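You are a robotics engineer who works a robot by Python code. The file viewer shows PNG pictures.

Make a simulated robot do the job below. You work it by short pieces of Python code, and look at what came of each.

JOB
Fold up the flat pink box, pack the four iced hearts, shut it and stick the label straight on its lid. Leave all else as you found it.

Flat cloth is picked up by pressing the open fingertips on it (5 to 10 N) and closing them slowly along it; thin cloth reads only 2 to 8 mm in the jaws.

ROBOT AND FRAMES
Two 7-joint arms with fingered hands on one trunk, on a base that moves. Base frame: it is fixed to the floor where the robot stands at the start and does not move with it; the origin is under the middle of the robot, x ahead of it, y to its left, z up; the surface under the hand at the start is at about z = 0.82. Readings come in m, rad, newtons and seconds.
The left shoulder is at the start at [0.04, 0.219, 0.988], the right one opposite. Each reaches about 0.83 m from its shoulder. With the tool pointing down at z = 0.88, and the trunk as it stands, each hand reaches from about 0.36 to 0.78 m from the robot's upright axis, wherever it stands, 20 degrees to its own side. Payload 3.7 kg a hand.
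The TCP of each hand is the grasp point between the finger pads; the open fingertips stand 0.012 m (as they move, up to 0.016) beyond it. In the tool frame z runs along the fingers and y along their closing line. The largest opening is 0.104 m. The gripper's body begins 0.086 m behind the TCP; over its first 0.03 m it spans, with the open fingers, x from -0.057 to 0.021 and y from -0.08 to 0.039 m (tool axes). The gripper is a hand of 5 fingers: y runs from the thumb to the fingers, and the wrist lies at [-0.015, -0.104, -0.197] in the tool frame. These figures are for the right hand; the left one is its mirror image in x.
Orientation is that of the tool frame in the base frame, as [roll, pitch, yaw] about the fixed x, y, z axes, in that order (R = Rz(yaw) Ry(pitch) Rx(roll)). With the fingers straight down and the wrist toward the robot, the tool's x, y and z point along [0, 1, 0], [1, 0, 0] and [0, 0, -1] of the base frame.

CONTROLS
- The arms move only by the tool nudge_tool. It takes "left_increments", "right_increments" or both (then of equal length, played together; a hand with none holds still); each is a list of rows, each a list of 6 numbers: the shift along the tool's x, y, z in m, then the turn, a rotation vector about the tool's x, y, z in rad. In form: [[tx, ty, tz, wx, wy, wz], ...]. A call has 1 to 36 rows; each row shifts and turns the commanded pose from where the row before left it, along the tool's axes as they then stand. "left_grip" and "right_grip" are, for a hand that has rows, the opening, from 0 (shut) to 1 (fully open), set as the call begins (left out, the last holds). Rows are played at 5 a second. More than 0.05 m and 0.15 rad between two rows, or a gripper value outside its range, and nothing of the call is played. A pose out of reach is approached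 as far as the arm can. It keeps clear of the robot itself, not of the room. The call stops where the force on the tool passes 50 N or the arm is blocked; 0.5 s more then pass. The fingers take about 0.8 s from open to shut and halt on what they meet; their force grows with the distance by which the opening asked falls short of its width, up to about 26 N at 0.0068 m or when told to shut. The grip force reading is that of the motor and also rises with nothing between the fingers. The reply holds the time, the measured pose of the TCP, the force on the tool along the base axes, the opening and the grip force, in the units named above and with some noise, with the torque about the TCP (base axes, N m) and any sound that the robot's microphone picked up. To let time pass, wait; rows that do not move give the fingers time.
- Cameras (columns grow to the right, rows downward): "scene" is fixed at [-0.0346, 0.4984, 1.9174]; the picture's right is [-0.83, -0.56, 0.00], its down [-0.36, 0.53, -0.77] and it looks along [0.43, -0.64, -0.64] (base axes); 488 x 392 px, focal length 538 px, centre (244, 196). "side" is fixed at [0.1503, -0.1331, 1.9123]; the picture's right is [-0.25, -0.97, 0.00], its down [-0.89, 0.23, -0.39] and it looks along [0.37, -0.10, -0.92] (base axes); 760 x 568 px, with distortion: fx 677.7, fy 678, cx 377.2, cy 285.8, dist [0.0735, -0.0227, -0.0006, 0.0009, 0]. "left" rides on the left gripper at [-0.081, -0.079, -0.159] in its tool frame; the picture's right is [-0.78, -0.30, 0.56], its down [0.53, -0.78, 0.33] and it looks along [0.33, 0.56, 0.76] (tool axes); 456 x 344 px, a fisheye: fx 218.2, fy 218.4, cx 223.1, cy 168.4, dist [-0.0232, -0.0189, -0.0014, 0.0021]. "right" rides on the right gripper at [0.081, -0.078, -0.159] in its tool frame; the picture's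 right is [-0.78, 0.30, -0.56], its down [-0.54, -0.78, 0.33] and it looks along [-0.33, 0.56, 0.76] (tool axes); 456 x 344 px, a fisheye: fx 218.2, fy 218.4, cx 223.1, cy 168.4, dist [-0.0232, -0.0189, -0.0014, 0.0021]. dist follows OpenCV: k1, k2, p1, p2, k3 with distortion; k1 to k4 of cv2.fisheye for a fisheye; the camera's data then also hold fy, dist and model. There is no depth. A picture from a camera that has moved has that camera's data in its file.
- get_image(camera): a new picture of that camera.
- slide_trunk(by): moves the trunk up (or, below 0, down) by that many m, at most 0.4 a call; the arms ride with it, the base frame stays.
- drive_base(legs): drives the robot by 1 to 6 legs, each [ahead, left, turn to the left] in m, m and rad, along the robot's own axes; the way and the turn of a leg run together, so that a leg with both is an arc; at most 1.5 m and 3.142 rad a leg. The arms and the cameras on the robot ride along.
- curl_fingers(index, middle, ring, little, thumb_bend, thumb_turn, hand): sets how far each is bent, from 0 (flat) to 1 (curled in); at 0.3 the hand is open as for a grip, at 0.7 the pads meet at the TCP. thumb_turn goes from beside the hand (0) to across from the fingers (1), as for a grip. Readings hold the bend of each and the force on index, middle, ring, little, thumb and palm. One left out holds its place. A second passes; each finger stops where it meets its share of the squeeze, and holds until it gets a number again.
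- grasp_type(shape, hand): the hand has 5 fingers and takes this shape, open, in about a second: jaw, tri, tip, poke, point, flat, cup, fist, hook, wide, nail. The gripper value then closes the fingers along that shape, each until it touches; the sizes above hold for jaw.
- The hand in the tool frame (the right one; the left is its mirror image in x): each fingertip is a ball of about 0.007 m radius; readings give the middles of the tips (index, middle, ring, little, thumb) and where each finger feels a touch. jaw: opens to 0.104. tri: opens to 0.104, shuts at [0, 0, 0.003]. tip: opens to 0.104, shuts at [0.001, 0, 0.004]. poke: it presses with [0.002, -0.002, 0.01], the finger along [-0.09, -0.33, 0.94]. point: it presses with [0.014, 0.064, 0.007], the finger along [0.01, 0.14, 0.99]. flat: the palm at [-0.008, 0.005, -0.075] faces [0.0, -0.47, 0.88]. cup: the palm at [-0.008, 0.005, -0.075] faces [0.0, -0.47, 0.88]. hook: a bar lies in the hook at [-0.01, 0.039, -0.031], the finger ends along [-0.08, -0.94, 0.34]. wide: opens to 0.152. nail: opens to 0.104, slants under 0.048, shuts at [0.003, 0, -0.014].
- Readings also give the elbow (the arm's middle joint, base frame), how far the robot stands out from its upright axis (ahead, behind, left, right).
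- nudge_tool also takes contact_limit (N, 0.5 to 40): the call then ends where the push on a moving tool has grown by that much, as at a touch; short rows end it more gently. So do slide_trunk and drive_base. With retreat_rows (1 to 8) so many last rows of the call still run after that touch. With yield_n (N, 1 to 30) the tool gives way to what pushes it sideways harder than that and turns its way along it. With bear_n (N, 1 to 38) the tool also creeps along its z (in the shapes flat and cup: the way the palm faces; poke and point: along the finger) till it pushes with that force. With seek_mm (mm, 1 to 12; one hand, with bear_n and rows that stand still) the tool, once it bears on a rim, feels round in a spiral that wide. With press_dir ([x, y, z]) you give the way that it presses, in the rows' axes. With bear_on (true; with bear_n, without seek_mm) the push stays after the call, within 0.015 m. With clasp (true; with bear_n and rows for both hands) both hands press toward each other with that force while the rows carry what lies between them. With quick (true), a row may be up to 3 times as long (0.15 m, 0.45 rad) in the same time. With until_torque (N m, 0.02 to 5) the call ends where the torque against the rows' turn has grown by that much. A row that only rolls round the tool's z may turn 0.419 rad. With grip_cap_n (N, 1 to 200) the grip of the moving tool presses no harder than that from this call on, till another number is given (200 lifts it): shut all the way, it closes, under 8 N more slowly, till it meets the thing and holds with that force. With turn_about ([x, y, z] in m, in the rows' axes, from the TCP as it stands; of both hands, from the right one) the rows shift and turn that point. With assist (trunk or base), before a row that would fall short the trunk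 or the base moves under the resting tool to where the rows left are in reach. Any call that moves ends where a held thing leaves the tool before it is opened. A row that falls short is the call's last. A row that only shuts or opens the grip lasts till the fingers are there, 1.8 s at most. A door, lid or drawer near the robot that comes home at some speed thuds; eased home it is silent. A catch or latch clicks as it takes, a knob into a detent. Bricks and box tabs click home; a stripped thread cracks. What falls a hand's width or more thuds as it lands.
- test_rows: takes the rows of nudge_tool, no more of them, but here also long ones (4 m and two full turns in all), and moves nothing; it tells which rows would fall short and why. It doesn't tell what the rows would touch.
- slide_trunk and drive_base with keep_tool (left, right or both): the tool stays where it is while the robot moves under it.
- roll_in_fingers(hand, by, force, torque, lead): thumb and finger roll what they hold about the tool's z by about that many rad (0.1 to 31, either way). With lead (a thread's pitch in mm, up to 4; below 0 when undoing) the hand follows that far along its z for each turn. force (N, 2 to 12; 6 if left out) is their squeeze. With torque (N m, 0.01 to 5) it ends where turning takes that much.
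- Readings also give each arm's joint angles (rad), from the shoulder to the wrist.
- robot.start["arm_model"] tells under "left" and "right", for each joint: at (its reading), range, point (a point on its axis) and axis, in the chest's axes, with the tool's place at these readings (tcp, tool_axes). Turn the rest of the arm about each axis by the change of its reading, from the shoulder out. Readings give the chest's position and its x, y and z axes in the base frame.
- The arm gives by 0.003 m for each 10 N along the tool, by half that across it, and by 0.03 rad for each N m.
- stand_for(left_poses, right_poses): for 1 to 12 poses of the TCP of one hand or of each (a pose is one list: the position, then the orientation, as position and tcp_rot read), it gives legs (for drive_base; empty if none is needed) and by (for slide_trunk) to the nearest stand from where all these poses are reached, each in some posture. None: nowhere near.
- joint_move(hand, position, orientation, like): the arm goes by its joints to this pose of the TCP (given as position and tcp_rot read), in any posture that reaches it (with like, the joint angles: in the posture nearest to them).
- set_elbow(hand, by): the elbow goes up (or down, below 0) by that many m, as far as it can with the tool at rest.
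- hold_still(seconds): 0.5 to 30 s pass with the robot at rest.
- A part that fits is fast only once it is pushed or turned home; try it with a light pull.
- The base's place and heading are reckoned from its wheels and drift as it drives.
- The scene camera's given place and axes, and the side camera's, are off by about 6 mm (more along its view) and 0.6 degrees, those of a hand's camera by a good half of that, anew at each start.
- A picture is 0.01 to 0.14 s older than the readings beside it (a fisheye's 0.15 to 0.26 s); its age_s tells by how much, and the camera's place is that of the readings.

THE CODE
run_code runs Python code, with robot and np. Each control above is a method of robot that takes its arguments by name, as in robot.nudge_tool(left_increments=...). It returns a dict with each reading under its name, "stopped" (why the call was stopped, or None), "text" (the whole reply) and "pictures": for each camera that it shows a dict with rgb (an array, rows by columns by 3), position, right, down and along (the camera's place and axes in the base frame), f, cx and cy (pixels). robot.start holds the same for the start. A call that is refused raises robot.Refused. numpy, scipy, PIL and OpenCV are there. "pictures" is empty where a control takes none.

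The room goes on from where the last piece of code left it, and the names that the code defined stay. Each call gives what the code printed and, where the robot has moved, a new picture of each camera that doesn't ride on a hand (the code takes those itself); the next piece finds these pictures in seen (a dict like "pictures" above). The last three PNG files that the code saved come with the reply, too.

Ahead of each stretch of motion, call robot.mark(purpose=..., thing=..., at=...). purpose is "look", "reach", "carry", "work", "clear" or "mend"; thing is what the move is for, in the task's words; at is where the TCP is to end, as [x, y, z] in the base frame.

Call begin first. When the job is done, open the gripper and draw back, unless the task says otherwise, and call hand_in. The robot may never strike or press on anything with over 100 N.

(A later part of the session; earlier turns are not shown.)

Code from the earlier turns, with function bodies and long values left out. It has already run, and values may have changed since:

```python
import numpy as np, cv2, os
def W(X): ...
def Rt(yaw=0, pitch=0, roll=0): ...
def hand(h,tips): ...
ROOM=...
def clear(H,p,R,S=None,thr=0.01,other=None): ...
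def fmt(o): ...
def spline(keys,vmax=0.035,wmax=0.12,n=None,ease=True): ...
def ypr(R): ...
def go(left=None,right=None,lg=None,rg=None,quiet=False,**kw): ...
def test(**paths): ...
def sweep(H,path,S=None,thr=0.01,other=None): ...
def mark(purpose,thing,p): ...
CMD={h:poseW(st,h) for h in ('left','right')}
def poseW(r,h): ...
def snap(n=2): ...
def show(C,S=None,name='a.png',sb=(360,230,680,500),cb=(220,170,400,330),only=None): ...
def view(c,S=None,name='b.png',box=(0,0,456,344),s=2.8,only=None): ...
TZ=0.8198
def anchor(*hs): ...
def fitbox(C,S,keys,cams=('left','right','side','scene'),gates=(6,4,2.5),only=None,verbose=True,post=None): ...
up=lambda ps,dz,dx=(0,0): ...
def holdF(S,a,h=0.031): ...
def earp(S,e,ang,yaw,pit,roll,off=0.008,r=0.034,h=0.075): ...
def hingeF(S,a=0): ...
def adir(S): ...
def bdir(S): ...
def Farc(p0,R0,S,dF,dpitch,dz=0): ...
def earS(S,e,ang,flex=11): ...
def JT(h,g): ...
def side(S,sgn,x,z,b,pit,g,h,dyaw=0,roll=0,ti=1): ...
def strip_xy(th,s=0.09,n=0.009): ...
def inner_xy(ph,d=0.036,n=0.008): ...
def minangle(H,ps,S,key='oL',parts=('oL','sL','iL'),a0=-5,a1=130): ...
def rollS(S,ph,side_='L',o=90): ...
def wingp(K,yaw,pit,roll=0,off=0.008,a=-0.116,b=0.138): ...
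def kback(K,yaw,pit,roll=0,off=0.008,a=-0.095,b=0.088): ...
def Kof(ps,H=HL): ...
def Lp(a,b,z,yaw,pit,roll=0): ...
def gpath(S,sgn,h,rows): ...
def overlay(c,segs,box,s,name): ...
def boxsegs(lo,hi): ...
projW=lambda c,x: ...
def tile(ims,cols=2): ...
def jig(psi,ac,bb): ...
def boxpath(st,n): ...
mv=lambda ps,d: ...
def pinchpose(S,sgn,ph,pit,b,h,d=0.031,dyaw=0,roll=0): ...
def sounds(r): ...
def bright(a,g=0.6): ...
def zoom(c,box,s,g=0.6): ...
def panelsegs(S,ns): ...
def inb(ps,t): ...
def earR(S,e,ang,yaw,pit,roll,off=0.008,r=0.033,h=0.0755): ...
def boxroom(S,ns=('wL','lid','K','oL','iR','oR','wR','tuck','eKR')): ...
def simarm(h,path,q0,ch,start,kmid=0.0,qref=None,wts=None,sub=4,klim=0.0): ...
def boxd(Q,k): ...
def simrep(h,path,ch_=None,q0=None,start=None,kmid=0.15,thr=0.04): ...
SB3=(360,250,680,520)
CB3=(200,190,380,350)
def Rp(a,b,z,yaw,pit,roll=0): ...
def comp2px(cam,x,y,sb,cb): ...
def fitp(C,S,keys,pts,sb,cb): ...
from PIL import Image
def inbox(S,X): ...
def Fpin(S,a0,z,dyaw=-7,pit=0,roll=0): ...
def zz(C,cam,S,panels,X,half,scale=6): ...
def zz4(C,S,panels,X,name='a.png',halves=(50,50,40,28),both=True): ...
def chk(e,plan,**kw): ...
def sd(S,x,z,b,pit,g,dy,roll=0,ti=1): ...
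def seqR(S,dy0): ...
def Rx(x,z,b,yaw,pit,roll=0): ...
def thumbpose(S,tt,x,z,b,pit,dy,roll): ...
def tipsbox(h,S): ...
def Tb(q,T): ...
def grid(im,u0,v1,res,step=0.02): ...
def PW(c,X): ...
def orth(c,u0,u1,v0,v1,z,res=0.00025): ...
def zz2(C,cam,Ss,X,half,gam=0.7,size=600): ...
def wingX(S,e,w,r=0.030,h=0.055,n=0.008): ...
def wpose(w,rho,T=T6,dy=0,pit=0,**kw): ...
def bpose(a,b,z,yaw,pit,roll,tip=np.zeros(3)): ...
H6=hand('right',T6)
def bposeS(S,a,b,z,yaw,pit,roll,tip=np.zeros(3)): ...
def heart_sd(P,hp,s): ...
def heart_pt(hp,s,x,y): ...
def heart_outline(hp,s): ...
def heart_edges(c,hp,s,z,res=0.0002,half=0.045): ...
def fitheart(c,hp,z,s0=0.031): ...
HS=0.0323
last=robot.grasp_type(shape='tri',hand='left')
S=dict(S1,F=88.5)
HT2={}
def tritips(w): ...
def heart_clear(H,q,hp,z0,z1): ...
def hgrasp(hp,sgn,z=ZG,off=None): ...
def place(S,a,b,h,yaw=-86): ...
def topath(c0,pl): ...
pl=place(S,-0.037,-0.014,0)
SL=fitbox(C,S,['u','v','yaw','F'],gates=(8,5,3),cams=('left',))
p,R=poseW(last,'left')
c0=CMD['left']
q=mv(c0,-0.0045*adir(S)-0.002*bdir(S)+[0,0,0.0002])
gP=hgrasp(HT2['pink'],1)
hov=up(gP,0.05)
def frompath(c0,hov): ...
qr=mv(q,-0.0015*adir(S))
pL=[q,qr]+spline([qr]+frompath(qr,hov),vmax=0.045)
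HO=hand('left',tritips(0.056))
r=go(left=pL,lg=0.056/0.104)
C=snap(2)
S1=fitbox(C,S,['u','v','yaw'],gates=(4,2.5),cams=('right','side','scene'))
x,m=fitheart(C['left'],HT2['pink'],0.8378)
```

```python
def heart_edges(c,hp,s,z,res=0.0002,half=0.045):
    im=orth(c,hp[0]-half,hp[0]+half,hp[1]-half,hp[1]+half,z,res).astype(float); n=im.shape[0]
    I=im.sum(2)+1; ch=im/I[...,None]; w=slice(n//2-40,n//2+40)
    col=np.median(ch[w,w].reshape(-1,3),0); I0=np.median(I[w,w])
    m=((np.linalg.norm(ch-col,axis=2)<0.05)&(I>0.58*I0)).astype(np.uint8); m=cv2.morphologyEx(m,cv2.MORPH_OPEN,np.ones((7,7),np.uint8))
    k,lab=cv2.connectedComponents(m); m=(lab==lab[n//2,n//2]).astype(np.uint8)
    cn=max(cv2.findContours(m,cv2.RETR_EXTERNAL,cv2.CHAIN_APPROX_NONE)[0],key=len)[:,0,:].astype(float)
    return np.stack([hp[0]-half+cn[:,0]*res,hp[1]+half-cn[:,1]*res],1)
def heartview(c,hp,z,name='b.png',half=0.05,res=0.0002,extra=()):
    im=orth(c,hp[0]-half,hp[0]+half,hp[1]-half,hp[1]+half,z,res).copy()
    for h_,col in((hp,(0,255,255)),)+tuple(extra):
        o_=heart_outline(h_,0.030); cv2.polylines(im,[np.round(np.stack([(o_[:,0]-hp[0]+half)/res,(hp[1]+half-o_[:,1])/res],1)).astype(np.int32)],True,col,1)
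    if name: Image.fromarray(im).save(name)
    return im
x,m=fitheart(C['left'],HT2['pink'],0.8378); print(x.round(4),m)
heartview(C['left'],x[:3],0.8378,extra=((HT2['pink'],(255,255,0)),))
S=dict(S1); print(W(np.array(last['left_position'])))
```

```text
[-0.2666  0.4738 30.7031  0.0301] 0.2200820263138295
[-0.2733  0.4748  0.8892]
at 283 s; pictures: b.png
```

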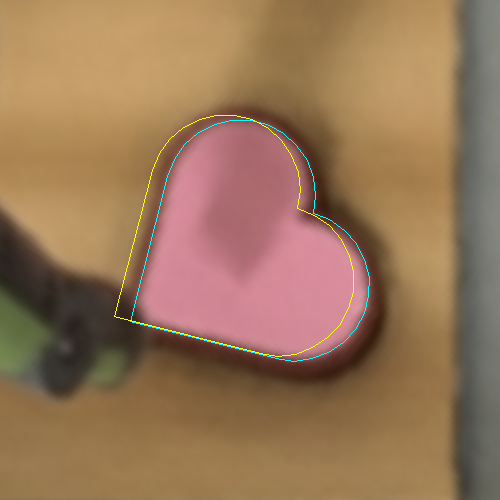

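```python
def pick(name,hp,sgn):
    anchor('left'); g=hgrasp(hp,sgn,0.8402)
    mark('reach',name+' iced heart',g[0])
    go(left=spline([CMD['left'],up(g,0.0045)],n=4),lg=0.62,quiet=True)
    r=go(left=spline([CMD['left'],up(g,-0.002)],n=3,ease=False),contact_limit=2.5,quiet=True)
    anchor('left'); p,R=poseW(last,'left')
    q=(np.array([g[0][0],g[0][1],max(min(p[2],0.8408),0.8400)]),g[1])
    go(left=[q]*5,lg=0.0,grip_cap_n=7,quiet=True); print(last['left_fingertips'],last['left_finger forces'])
    return q
q=pick('pink',x[:3],1)
if min(last['left_finger forces'][4],last['left_finger forces'][0]+last['left_finger forces'][1])>1.5:
    mark('carry','pink iced heart',place(S,0.03,-0.009,0)[0])
    r=go(left=spline([q,up(q,0.02)],n=3),lg=0.0); print(last['left_fingertips'])
C=snap(2); view(C['left'],None,'b.png',(120,120,340,320),4)
```

```text
t=284.7 stopped=None
  left p [-0.2682  0.4748  0.8458] ypr [-14.2  -0.4  -0.2] dcmd [-1.4 -1.5  1.1] F [-0.6  0.7 -0.2] w 0.0636 ff [0.0, 0.1, 0.0, 0.1, 0.0, 0.0] elb [-0.509  0.189  1.156] m0.29 sw106
  > left joints allow a turn about the tool's z of: [0.349, -2.094] | stops so far: 1
t=286.2 stopped=stopped in row 3 (left hand): the force on the tool changed by as much as was asked; the commanded pose now lies on the row's line, as far along as the tool got
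  left p [-0.2675  0.475   0.8396] ypr [-14.   -0.4  -0.5] dcmd [-0.6 -1.3  1.4] F [ 0.1 -0.4  0.6] w 0.0642 ff [0.1, 0.7, 0.0, 0.0, 0.0, 0.0] elb [-0.509  0.194  1.156] m0.30 sw106
  > left_touch: [-, [0.0108, 0.0391, 0.0119], -, -, -] | left joints allow a turn about the tool's z of: [0.349, -2.094] | stops so far: 1 | stopped in row 3 (left hand): the force on the tool changed by as much as was asked; the commanded pose now lies on the row's line, as far along as the tool got
t=287.7 stopped=None
  left p [-0.2672  0.4776  0.8405] ypr [-14.5  -0.3   0.3] dcmd [-0.3  1.3  0.5] F [ 0.3 -0.7 -1. ] w 0.043 ff [0.1, 0.1, 0.0, 0.0, 0.3, 0.0] elb [-0.508  0.191  1.155] m0.30 sw107
  > left joints allow a turn about the tool's z of: [0.349, -2.094] | stops so far: 1
[[-0.0095, 0.0186, 0.0047], [0.0097, 0.0317, 0.0034], [0.0246, -0.0071, -0.0552], [0.0362, -0.0096, -0.0621], [0.0001, -0.0345, 0.0032]] [0.1, 0.1, 0.0, 0.0, 0.3, 0.0]
at 288 s; pictures: scene, side, b.png
```

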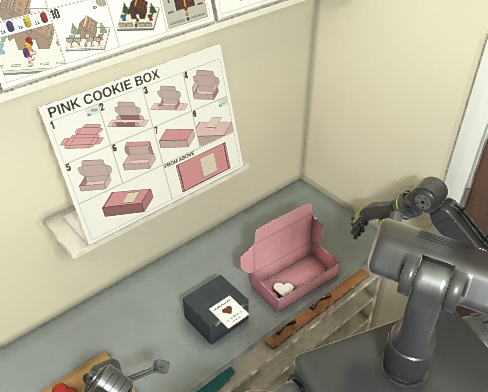

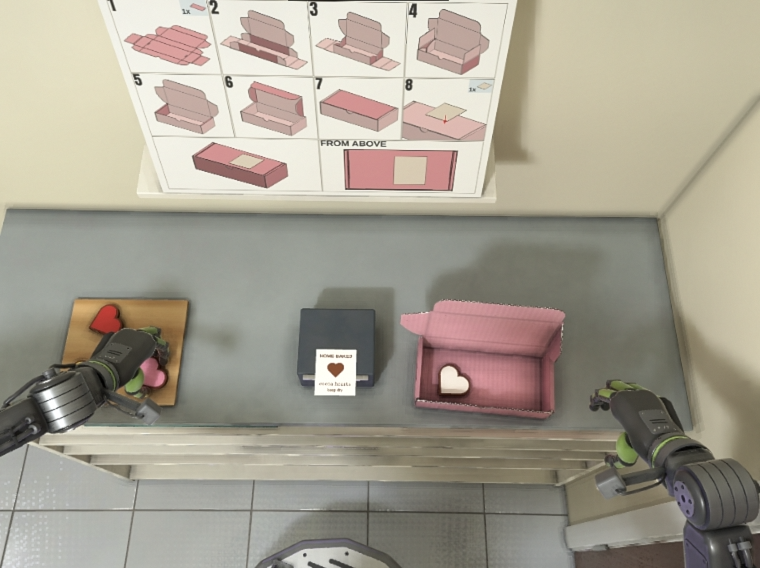

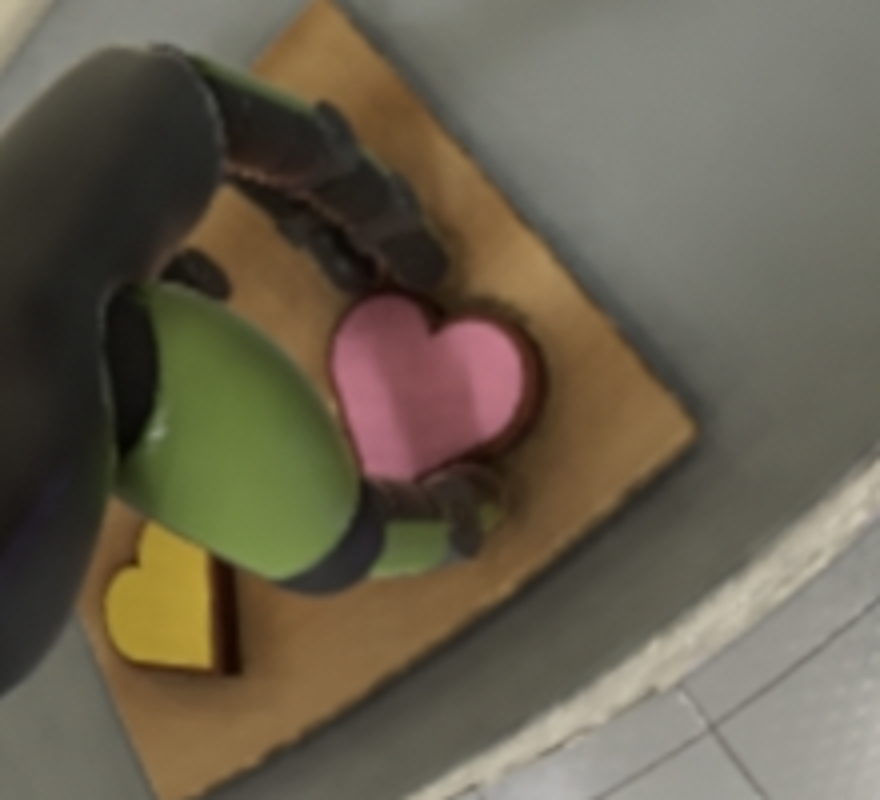

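```python
import inspect
mark('reach','pink iced heart',CMD['left'][0])
r=go(left=[CMD['left']]*3,lg=0.0,grip_cap_n=7)
print(last['left_fingertips'],last['left_finger forces'])
print({k:v for k,v in last.items() if 'left' in k and 'joint' not in k})
C=snap(2)
Image.fromarray(C['left']['rgb']).resize((912,688)).save('a.png')
```

```text
t=289.5 stopped=None
  left p [-0.2671  0.4773  0.8404] ypr [-14.5  -0.3   0.3] dcmd [-0.3  1.   0.4] F [0.1 0.7 1.3] w 0.0348 ff [4.3, 2.0, 0.1, 0.1, 5.6, 0.0] elb [-0.507  0.194  1.156] m0.30 sw107
  right p [0.4119 0.3638 0.948 ] ypr [ 5.  -0.  -5.2] dcmd [-3.1 -1.2 -2. ] F [ 0.7 -0.5 -0.3] w 0.0591 ff [0.0, 0.0, 0.0, 0.1, 0.0, 0.0] elb [0.476 0.023 0.981] m0.47 sw47
  > left_touch: [[-0.0069, 0.0083, 0.0038], [0.0085, 0.0229, 0.0045], -, -, [0.0014, -0.0265, 0.0045]] | left joints allow a turn about the tool's z of: [0.349, -2.094] | stops so far: 1
[[-0.0085, 0.0126, 0.0043], [0.0096, 0.0289, 0.0044], [0.0248, -0.0061, -0.0634], [0.0362, -0.006, -0.0694], [-0.0002, -0.031, 0.0034]] [4.3, 2.0, 0.1, 0.1, 5.6, 0.0]
{'left_position': [0.5291, 0.1397, 0.8404], 'left_tcp_rot': [-3.136, 0.006, 1.067], 'left_contact_force': [0.6, -0.3, 1.3], 'left_mean force': [0.3, 0.04, 0.72], 'left_moment': [0.05, -0.01, -0.02], 'left_gripper_width': 0.0348, 'left_grasp_force': 5.6, 'left_shape': 'tri', 'left_bend': [0.65, 0.54, 1.0, 1.0, 0.55, 1.0], 'left_finger forces': [4.3, 2.0, 0.1, 0.1, 5.6, 0.0], 'left_fingertips': [[-0.0085, 0.0126, 0.0043], [0.0096, 0.0289, 0.0044], [0.0248, -0.0061, -0.0634], [0.0362, -0.006, -0.0694], [-0.0002, -0.031, 0.0034]], 'left_touch': [[-0.0069, 0.0083, 0.0038], [0.0085, 0.0229, 0.0045], None, None, [0.0014, -0.0265, 0.0045]], 'left_elbow': [0.318, 0.4403, 1.1557], 'trunk travel left (down, up)': [-0.383, 0.088]}
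at 290 s; pictures: scene, side, a.png
```

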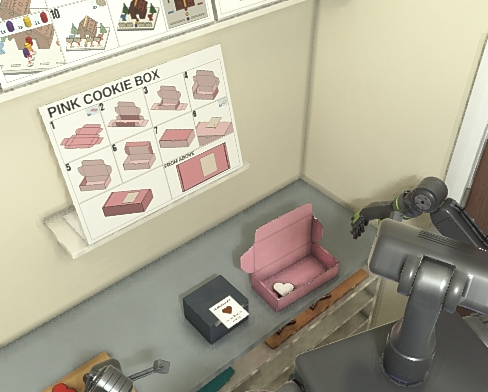

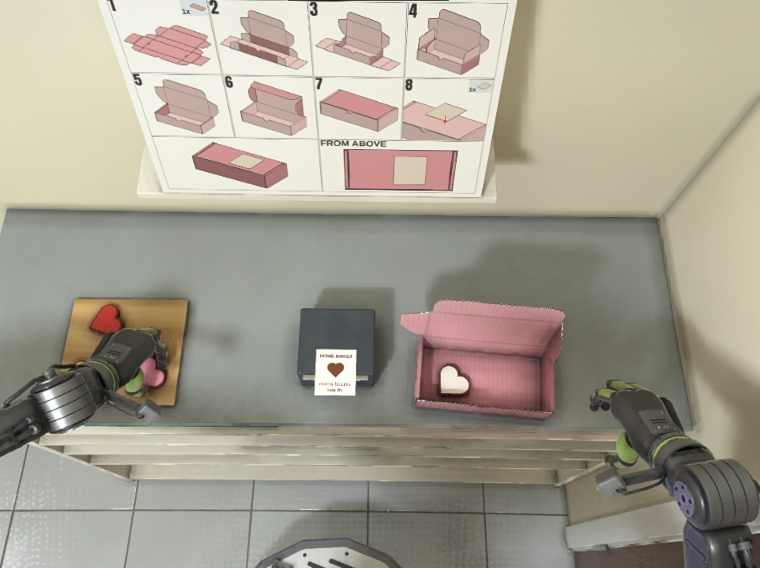

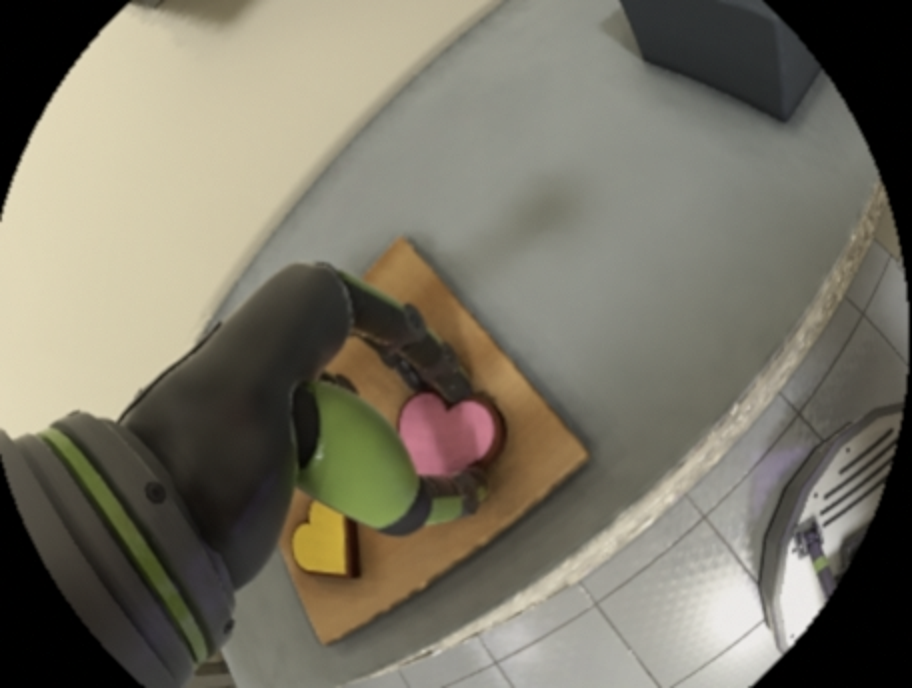

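```python
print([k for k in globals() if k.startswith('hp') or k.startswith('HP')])
p,R=poseW(last,'left')
for a0 in (30,38,45):
    x,e=fitheart(C['left'],[-0.266,0.473,a0],0.8378); print(x,e)
heartview(C['left'],x[:3],0.8378,'b.png')
hpP=x[:3].copy()
print('heart in tool',R.T@(np.array([x[0],x[1],0.833])-p), 'axis rel', x[2]-ypr(R)[0])
print(HS)
```

```text
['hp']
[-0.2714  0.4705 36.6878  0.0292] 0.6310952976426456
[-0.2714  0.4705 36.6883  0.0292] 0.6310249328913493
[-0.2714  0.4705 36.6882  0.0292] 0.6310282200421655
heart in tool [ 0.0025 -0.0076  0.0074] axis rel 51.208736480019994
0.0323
at 290 s; pictures: b.png
```

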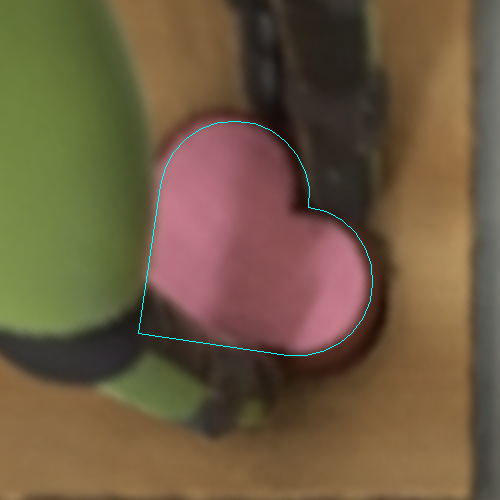

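```python
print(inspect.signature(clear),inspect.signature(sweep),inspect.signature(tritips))
print(tritips(0.056)); print(tritips(0.05))
Hn=hand('left',np.array(last['left_fingertips']))
Hr=hand('left',tritips(0.054))
hpW=[.2165,.4665,45.]
relP=(R.T@(np.array([hpP[0],hpP[1],0.833])-p), hpP[2]-ypr(R)[0])
def heart_at(q,rel): 
    c=q[0]+q[1]@rel[0]; return [c[0],c[1],ypr(q[1])[0]+rel[1]]
for a in (0.028,0.032,0.036):
    q=place(S,a,-0.008,0)
    h=heart_at(q,relP); o=heart_outline(h,HS); ob=np.array([inbox(S,np.array([*x,0.83])) for x in o])
    print(a,'heart a',ob[:,0].min().round(4),ob[:,0].max().round(4),'b',ob[:,1].min().round(4),ob[:,1].max().round(4),'axis',round(h[2],1))
    for nm,H in (('held',Hn),('open',Hr)):
        print('  ',nm,fmt(clear(H,*q,S)) if True else '', heart_clear(H,q,hpW,0.8215,0.831))
```

```text
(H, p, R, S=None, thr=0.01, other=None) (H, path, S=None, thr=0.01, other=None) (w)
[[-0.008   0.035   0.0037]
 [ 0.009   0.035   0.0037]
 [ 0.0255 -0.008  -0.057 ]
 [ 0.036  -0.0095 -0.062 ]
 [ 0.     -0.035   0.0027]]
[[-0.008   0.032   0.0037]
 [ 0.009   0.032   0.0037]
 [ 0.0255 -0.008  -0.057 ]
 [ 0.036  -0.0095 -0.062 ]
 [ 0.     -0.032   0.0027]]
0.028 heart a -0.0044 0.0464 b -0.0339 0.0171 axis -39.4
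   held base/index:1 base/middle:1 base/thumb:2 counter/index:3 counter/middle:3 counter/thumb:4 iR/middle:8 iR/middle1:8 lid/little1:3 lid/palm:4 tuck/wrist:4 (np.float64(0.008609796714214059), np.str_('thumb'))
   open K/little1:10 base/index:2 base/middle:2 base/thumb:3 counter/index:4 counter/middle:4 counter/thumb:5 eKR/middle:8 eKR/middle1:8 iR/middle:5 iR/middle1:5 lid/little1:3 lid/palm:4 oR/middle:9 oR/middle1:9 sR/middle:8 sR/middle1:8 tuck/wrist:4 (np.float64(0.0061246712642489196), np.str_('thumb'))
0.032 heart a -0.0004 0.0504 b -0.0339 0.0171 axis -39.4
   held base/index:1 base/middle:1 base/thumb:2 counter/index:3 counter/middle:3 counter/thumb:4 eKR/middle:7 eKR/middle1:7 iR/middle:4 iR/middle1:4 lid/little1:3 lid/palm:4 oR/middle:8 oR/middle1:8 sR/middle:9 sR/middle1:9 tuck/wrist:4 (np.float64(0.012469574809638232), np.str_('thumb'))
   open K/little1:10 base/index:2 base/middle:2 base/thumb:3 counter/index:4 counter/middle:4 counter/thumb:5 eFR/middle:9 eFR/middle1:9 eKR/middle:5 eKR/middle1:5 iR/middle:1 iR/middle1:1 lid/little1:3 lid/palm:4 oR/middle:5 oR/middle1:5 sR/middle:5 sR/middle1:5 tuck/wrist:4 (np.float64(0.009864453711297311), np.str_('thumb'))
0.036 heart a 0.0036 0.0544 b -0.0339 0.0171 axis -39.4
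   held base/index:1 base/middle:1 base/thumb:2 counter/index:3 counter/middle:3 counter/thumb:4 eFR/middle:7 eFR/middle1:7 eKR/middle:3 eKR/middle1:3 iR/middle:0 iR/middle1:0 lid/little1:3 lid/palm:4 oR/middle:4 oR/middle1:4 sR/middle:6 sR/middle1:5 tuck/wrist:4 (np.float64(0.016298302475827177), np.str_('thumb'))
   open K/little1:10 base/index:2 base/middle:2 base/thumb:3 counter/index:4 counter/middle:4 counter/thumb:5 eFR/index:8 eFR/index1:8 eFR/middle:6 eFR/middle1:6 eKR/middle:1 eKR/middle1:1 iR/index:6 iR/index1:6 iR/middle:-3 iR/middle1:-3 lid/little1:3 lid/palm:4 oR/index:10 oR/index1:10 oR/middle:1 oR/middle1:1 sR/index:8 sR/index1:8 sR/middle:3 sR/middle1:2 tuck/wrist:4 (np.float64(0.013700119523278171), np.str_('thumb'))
at 290 s; pictures: none, as the robot has not moved
```

```python
anchor('left'); c0=CMD['left']
pl=place(S,0.025,-0.0105,0)
keys=[c0,up(c0,0.018)+(0.012,)]+topath(c0,pl)+[up(pl,0.04)+(0.025,),up(pl,0.007)+(0.012,)]
path=spline(keys,vmax=0.04)
print(len(path)); print(sweep(Hn,path,S,0.012))
print(test(left=path))
```

```text
22
clear(22 rows): base/index:8@21 base/middle:8@21 base/thumb:9@21 board/index:1@0 board/middle:1@0 board/thumb:2@0 counter/index:10@21 counter/middle:10@21 counter/thumb:11@21 iR/middle:11@21 iR/middle1:11@21 lid/little1:6@21 lid/palm:6@21 sR/middle:12@20 sR/middle1:12@20 tuck/little1:12@17 tuck/palm:12@17 tuck/wrist:9@21
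None
test: every row is in reach
left fingertips at the last pose, as now bent (base frame): [[0.36, -0.403, 0.836], [0.373, -0.423, 0.836], [0.398, -0.394, 0.904], [0.408, -0.397, 0.91], [0.38, -0.363, 0.837]]
None
at 290 s; pictures: scene, side
```

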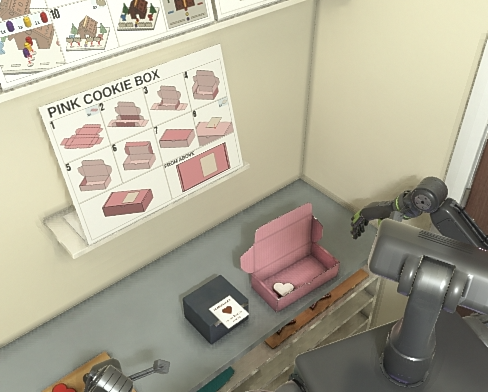

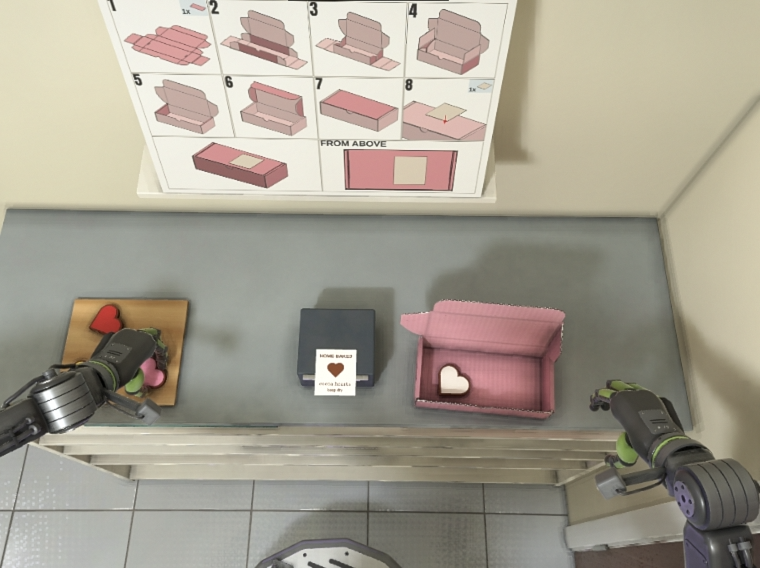

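```python
mark('carry','pink iced heart',pl[0])
r=go(left=path,lg=0.0,grip_cap_n=7)
print(last['left_fingertips'],last['left_finger forces'])
if r['stopped'] is None and last['left_finger forces'][4]>2:
    r=go(left=spline([CMD['left'],up(pl,-0.002)],n=3,ease=False),contact_limit=3)
    print(last['left_fingertips'],last['left_finger forces'])
C=snap(2); show(C,S,'a.png',SB3,CB3)
Image.fromarray(C['left']['rgb']).resize((912,688)).save('b.png')
```

```text
t=292.2 stopped=stopped in row 12 (left hand): the held thing left the tool; the commanded pose is now the measured one
  left p [-0.0257  0.4615  0.9355] ypr [-64.6  -0.4   0.1] dcmd [-313.8    4.4   94.6] F [ 0.1  0.4 -0.5] w 0.015 ff [0.1, 0.0, 0.1, 0.0, 0.0, 0.0] elb [-0.405  0.349  1.109] m0.39 sw83
  right p [0.4117 0.3628 0.9501] ypr [ 4.9 -0.2 -5.2] dcmd [-3.3 -2.2  0.1] F [-0.   0.5  0.2] w 0.0591 ff [0.1, 0.1, 0.1, 0.0, 0.1, 0.0] elb [0.476 0.025 0.982] m0.47 sw47
  > left joints allow a turn about the tool's z of: [3.316, -2.443] | stops so far: 1 | stopped in row 12 (left hand): the held thing left the tool; the commanded pose is now the measured one
[[-0.0091, 0.0044, 0.0042], [0.0094, 0.0197, 0.003], [0.0244, -0.0075, -0.0549], [0.0363, -0.0082, -0.0613], [0.0002, -0.0186, 0.0032]] [0.1, 0.0, 0.1, 0.0, 0.0, 0.0]
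at 293 s; pictures: scene, side, a.png, b.png
```

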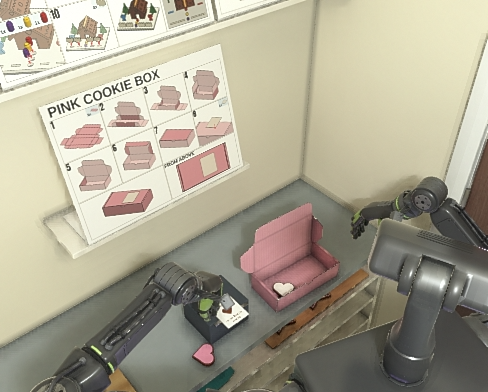

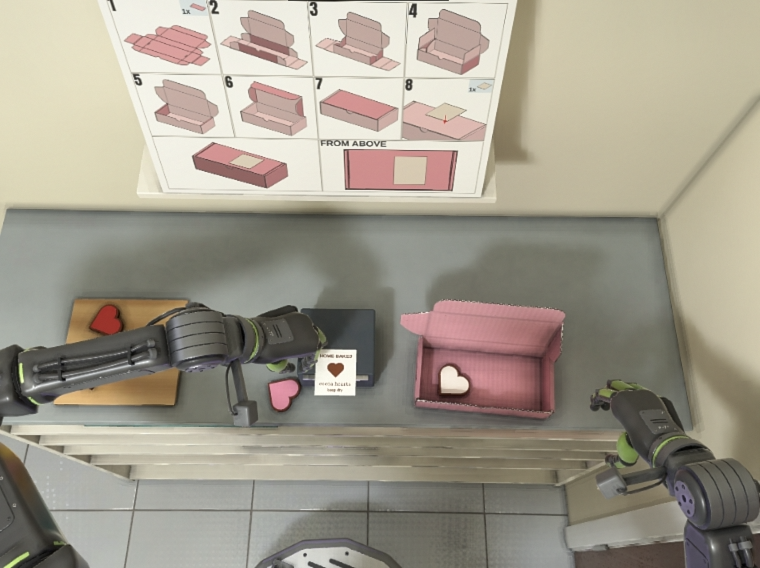

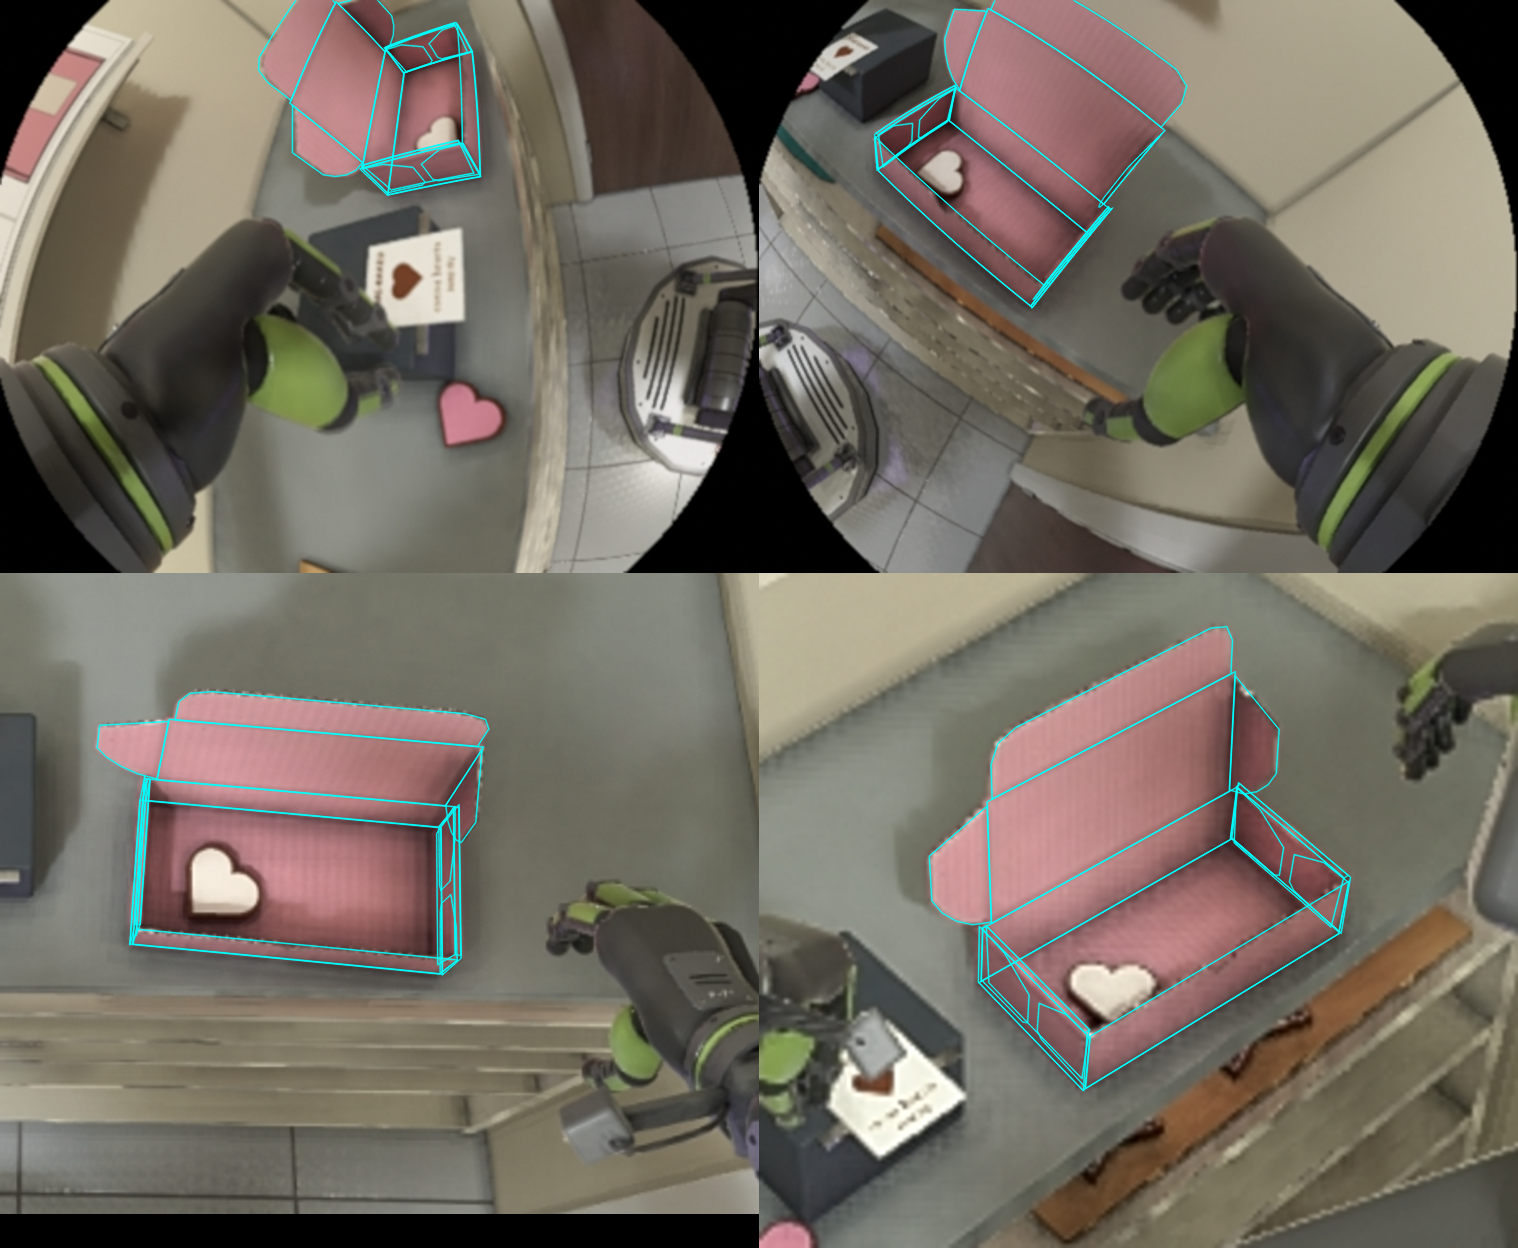

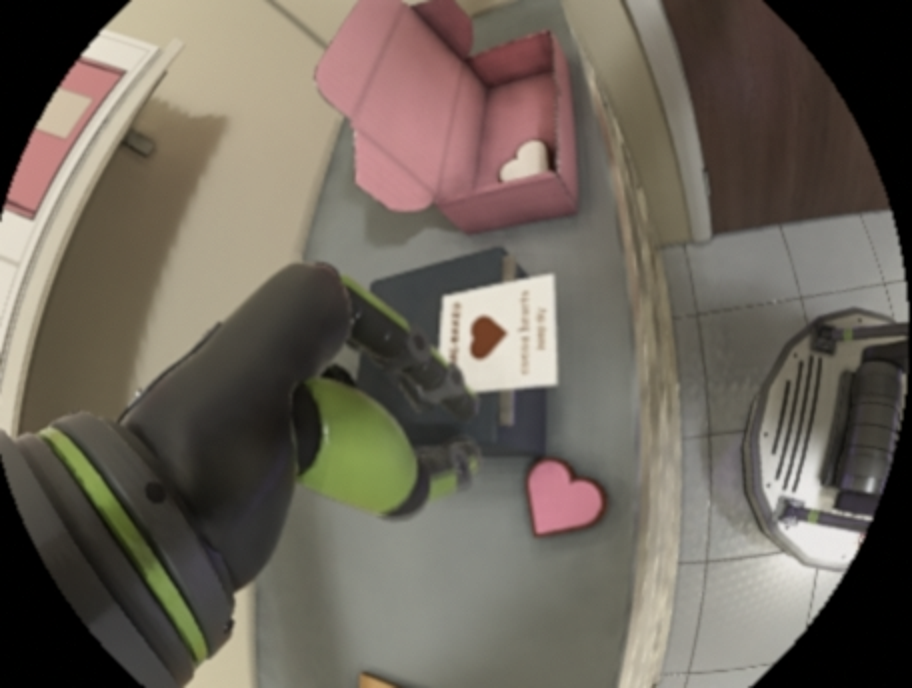

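```python
print(sounds(r))
anchor('left')
im1=orth(C['left'],-0.13,0.03,0.38,0.54,0.8299,0.0003); im2=orth(C['side'],-0.13,0.03,0.38,0.54,0.8299,0.0003)
Image.fromarray(np.hstack([im1,im2])).save('a.png')
print(ROOM)
```

```text
[]
{'counter': ([-0.57, 0.397, 0.0], [0.6, 0.8, 0.8195]), 'wallR': ([0.59, -2, 0], [1, 2, 2.5]), 'wallB': ([-2, 0.775, 0], [2, 1, 2.5]), 'ledge': ([-0.24, 0.63, 1.1], [0.26, 0.8, 1.6]), 'disp': ([-0.03, 0.458, 0.8], [0.0875, 0.566, 0.894]), 'label': ([-0.003, 0.423, 0.893], [0.062, 0.5, 0.897]), 'board': ([-0.425, 0.425, 0.8], [-0.23, 0.61, 0.832]), 'frame': ([0.572, 0.228, 0], [0.6, 0.31, 2.1])}
at 293 s; pictures: a.png
```

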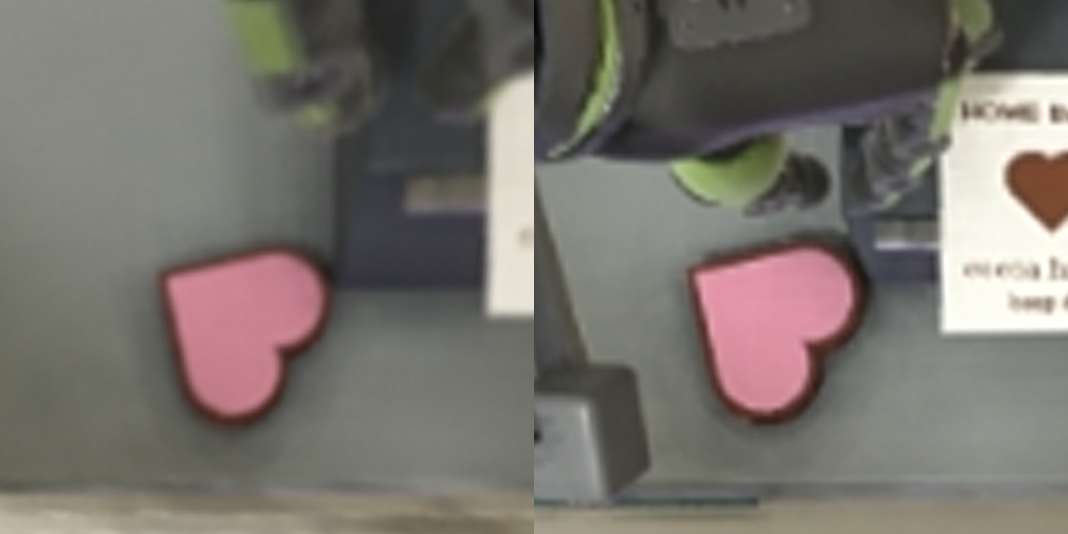

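```python
for cam in ('left','side'):
    x,e=fitheart(C[cam],[-0.056,0.443,-35],0.8299); print(cam,x,e)
    if cam=='left': hpP=x[:3].copy()
def graspA(hp,z,lat=0.52,pit=1.0,al=0.75):
    c=heart_pt(hp,HS,al,lat); return (np.array([c[0],c[1],z]),Rt(hp[2]+45,pit,0))
g=graspA(hpP,TZ+0.012); print(g[0],ypr(g[1]))
Ho=hand('left',tritips(0.062))
print(fmt(clear(Ho,*g,S,0.03)))
c0=CMD['left']
hov=up(g,0.028)
keys=[c0,(np.array([-0.062,0.448,0.925]),Rt(-30,0,0)),(np.array([-0.068,0.440,0.892]),Rt(0,0.6,0)),hov]
path=spline(keys,vmax=0.03); print(len(path)); sweep(Ho,path,S,0.02); test(left=path)
```

```text
left [ -0.0573   0.4424 -32.1278   0.03  ] 0.20912222686852305
side [ -0.0585   0.4434 -32.0841   0.0301] 0.22820799015109763
[-0.061   0.4385  0.8318] [12.8722  1.     -0.    ]
counter/index:2 counter/middle:2 counter/ring:29 counter/ring1:29 counter/thumb:2 disp/index:25 disp/index1:17 disp/palm:17
13
clear(13 rows): disp/index:17@7
test: every row is in reach
left fingertips at the last pose, as now bent (base frame): [[0.444, -0.061, 0.855], [0.454, -0.043, 0.855], [0.434, -0.027, 0.914], [0.433, -0.016, 0.921], [0.43, -0.052, 0.856]]
at 293 s; pictures: scene, side
```

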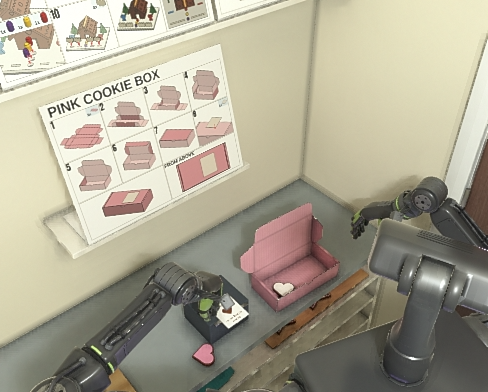

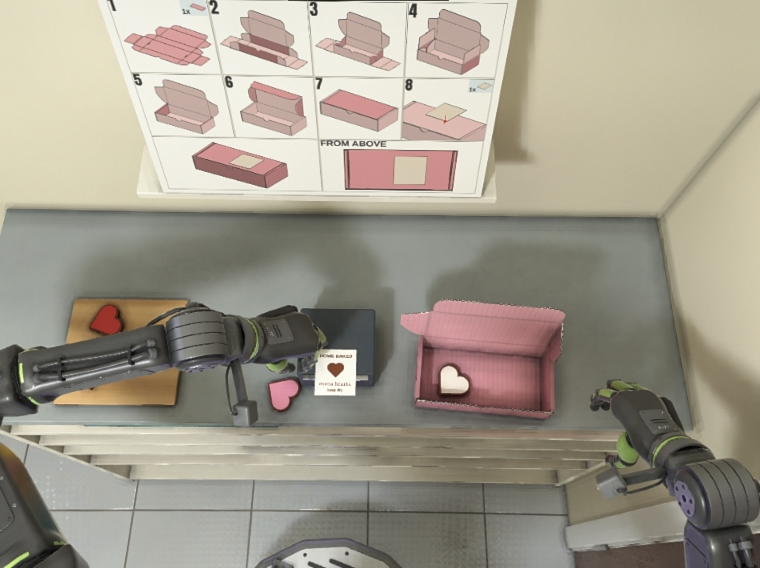

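```python
mark('mend','pink iced heart',g[0])
r=go(left=path,lg=0.58,grip_cap_n=7)
print(last['left_fingertips'])
C=snap(2)
x,e=fitheart(C['left'],hpP,0.8299); print(x,e)
heartview(C['left'],x[:3],0.8299,'b.png')
Image.fromarray(C['left']['rgb']).resize((912,688)).save('a.png')
```

```text
t=296.4 stopped=None
  left p [-0.0614  0.4403  0.8592] ypr [12.8  1.2 -0.2] dcmd [-0.5  1.8 -0.6] F [ 0.5 -0.8 -0.1] w 0.0592 ff [0.0, 0.0, 0.0, 0.1, 0.0, 0.1] elb [-0.344  0.372  1.05 ] m0.13 sw80
  right p [0.4127 0.3649 0.9491] ypr [ 4.9 -0.1 -5.2] dcmd [-2.3 -0.1 -0.9] F [-0.7  0.2  0.6] w 0.0591 ff [0.1, 0.0, 0.0, 0.1, 0.0, 0.0] elb [0.479 0.022 0.98 ] m0.47 sw47
  > left joints allow a turn about the tool's z of: [4.712, -1.047] | stops so far: 1
[[-0.0092, 0.0371, 0.0045], [0.0096, 0.0369, 0.0041], [0.0244, -0.0075, -0.0549], [0.0363, -0.0082, -0.0613], [-0.0005, -0.0381, 0.0036]]
[ -0.0578   0.4437 -32.7923   0.0294] 0.2519318989140165
at 296 s; pictures: scene, side, b.png, a.png
```

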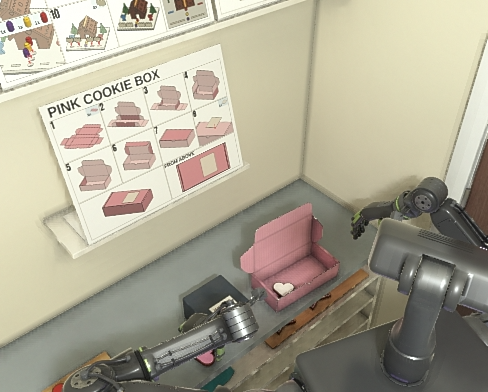

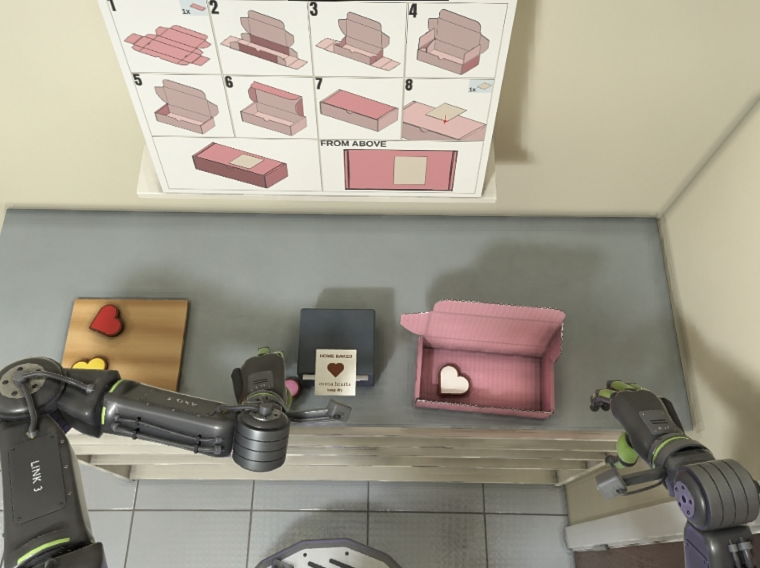

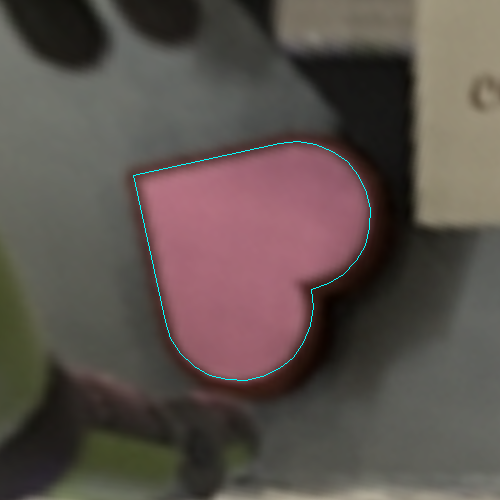

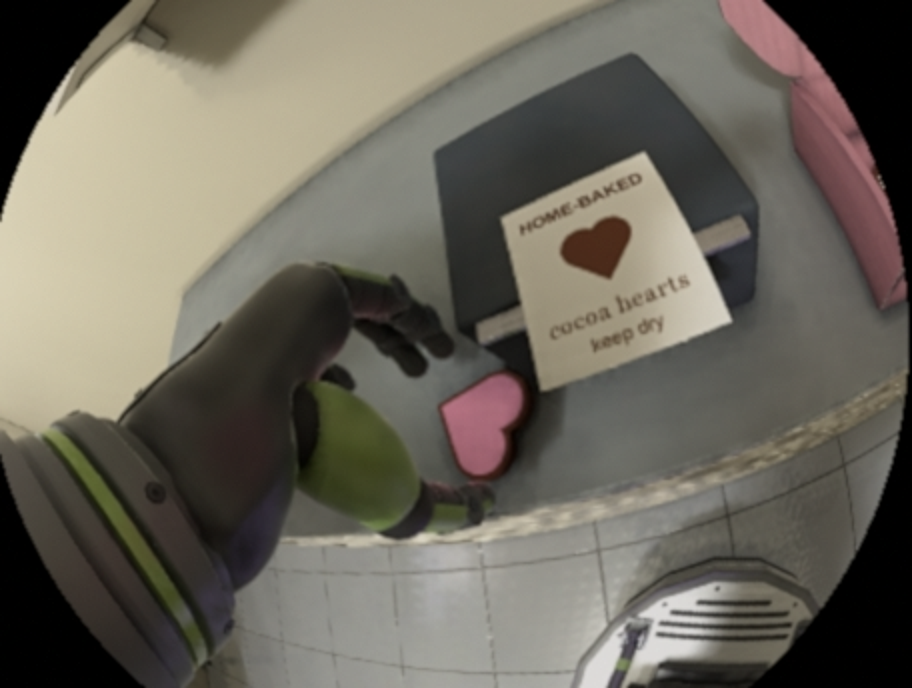

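```python
C_label=C
hpP=np.array([-0.058,0.4434,-32.4])
def pick2(name,g,zs,purpose='reach',cap=7,n=7):
    anchor('left')
    mark(purpose,name+' iced heart',g[0])
    go(left=spline([CMD['left'],up(g,0.004)],n=3),quiet=True)
    r=go(left=spline([CMD['left'],up(g,-0.003)],n=3,ease=False),contact_limit=2.0,quiet=True)
    print('touch',r['stopped'],poseW(last,'left')[0],last['left_finger forces'],last['left_contact_force'])
    anchor('left'); p,R=poseW(last,'left')
    q=(np.array([g[0][0],g[0][1],CMD['left'][0][2]]),g[1])
    r=go(left=[q]*n,lg=0.0,grip_cap_n=cap,bear_n=1.5); print(last['left_fingertips'],last['left_finger forces'])
    return q
g=graspA(hpP,TZ+0.0122,pit=0.8); g=mv(g,np.array([0,-0.0008,0]))
q=pick2('pink',g,TZ,'mend')
C=snap(2)
x,e=fitheart(C['left'],hpP,0.8299); print(x,e)
heartview(C['left'],x[:3],0.8299,'b.png')
```

```text
t=297.3 stopped=None
  left p [-0.0597  0.4383  0.8356] ypr [12.9  0.8  0.1] dcmd [ 2.  -0.4 -0.4] F [0.1 0.1 0.2] w 0.0592 ff [0.1, 0.0, 0.1, 0.0, 0.1, 0.1] elb [-0.345  0.372  1.041] m0.17 sw80
  > left joints allow a turn about the tool's z of: [4.712, -1.047] | stops so far: 1
t=298.5 stopped=stopped in row 3 (left hand): the force on the tool changed by as much as was asked; the commanded pose now lies on the row's line, as far along as the tool got
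  left p [-0.0595  0.4391  0.8324] ypr [12.9  0.8  0.1] dcmd [2.2 0.4 3.4] F [-1.1  0.3  0. ] w 0.06 ff [0.0, 0.0, 0.0, 0.0, 0.2, 0.0] elb [-0.345  0.369  1.036] m0.18 sw80
  > left joints allow a turn about the tool's z of: [4.712, -1.047] | stops so far: 1 | stopped in row 3 (left hand): the force on the tool changed by as much as was asked; the commanded pose now lies on the row's line, as far along as the tool got
touch stopped in row 3 (left hand): the force on the tool changed by as much as was asked; the commanded pose now lies on the row's line, as far along as the tool got [-0.0595  0.4391  0.8324] [0.0, 0.0, 0.0, 0.0, 0.2, 0.0] [0.6, 1.0, 0.0]
t=300.2 stopped=None
  left p [-0.0608  0.4385  0.8319] ypr [12.4  0.7 -0.1] dcmd [ 0.9 -0.2 -0.5] F [-0.2  0.4  2.4] w 0.0448 ff [3.6, 3.8, 0.0, 0.0, 8.1, 0.1] elb [-0.348  0.37   1.037] m0.19 sw80
  right p [0.4127 0.3648 0.9491] ypr [ 4.9 -0.1 -5.2] dcmd [-2.3 -0.2 -0.9] F [-0.4  0.7  0.6] w 0.0591 ff [0.0, 0.0, 0.0, 0.1, 0.0, 0.1] elb [0.479 0.022 0.98 ] m0.47 sw47
  > left_touch: [[-0.009, 0.0243, 0.0051], [0.0093, 0.0244, 0.0043], -, -, [0.001, -0.0286, 0.0056]] | left joints allow a turn about the tool's z of: [4.712, -1.047] | stops so far: 1
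[[-0.0091, 0.0292, 0.0043], [0.0085, 0.0297, 0.0044], [0.0252, -0.0073, -0.0634], [0.0362, -0.0065, -0.0683], [-0.0005, -0.032, 0.0026]] [3.6, 3.8, 0.0, 0.0, 8.1, 0.1]
[ -0.0558   0.44   -31.8307   0.0282] 0.28276852704375854
at 300 s; pictures: scene, side, b.png
```

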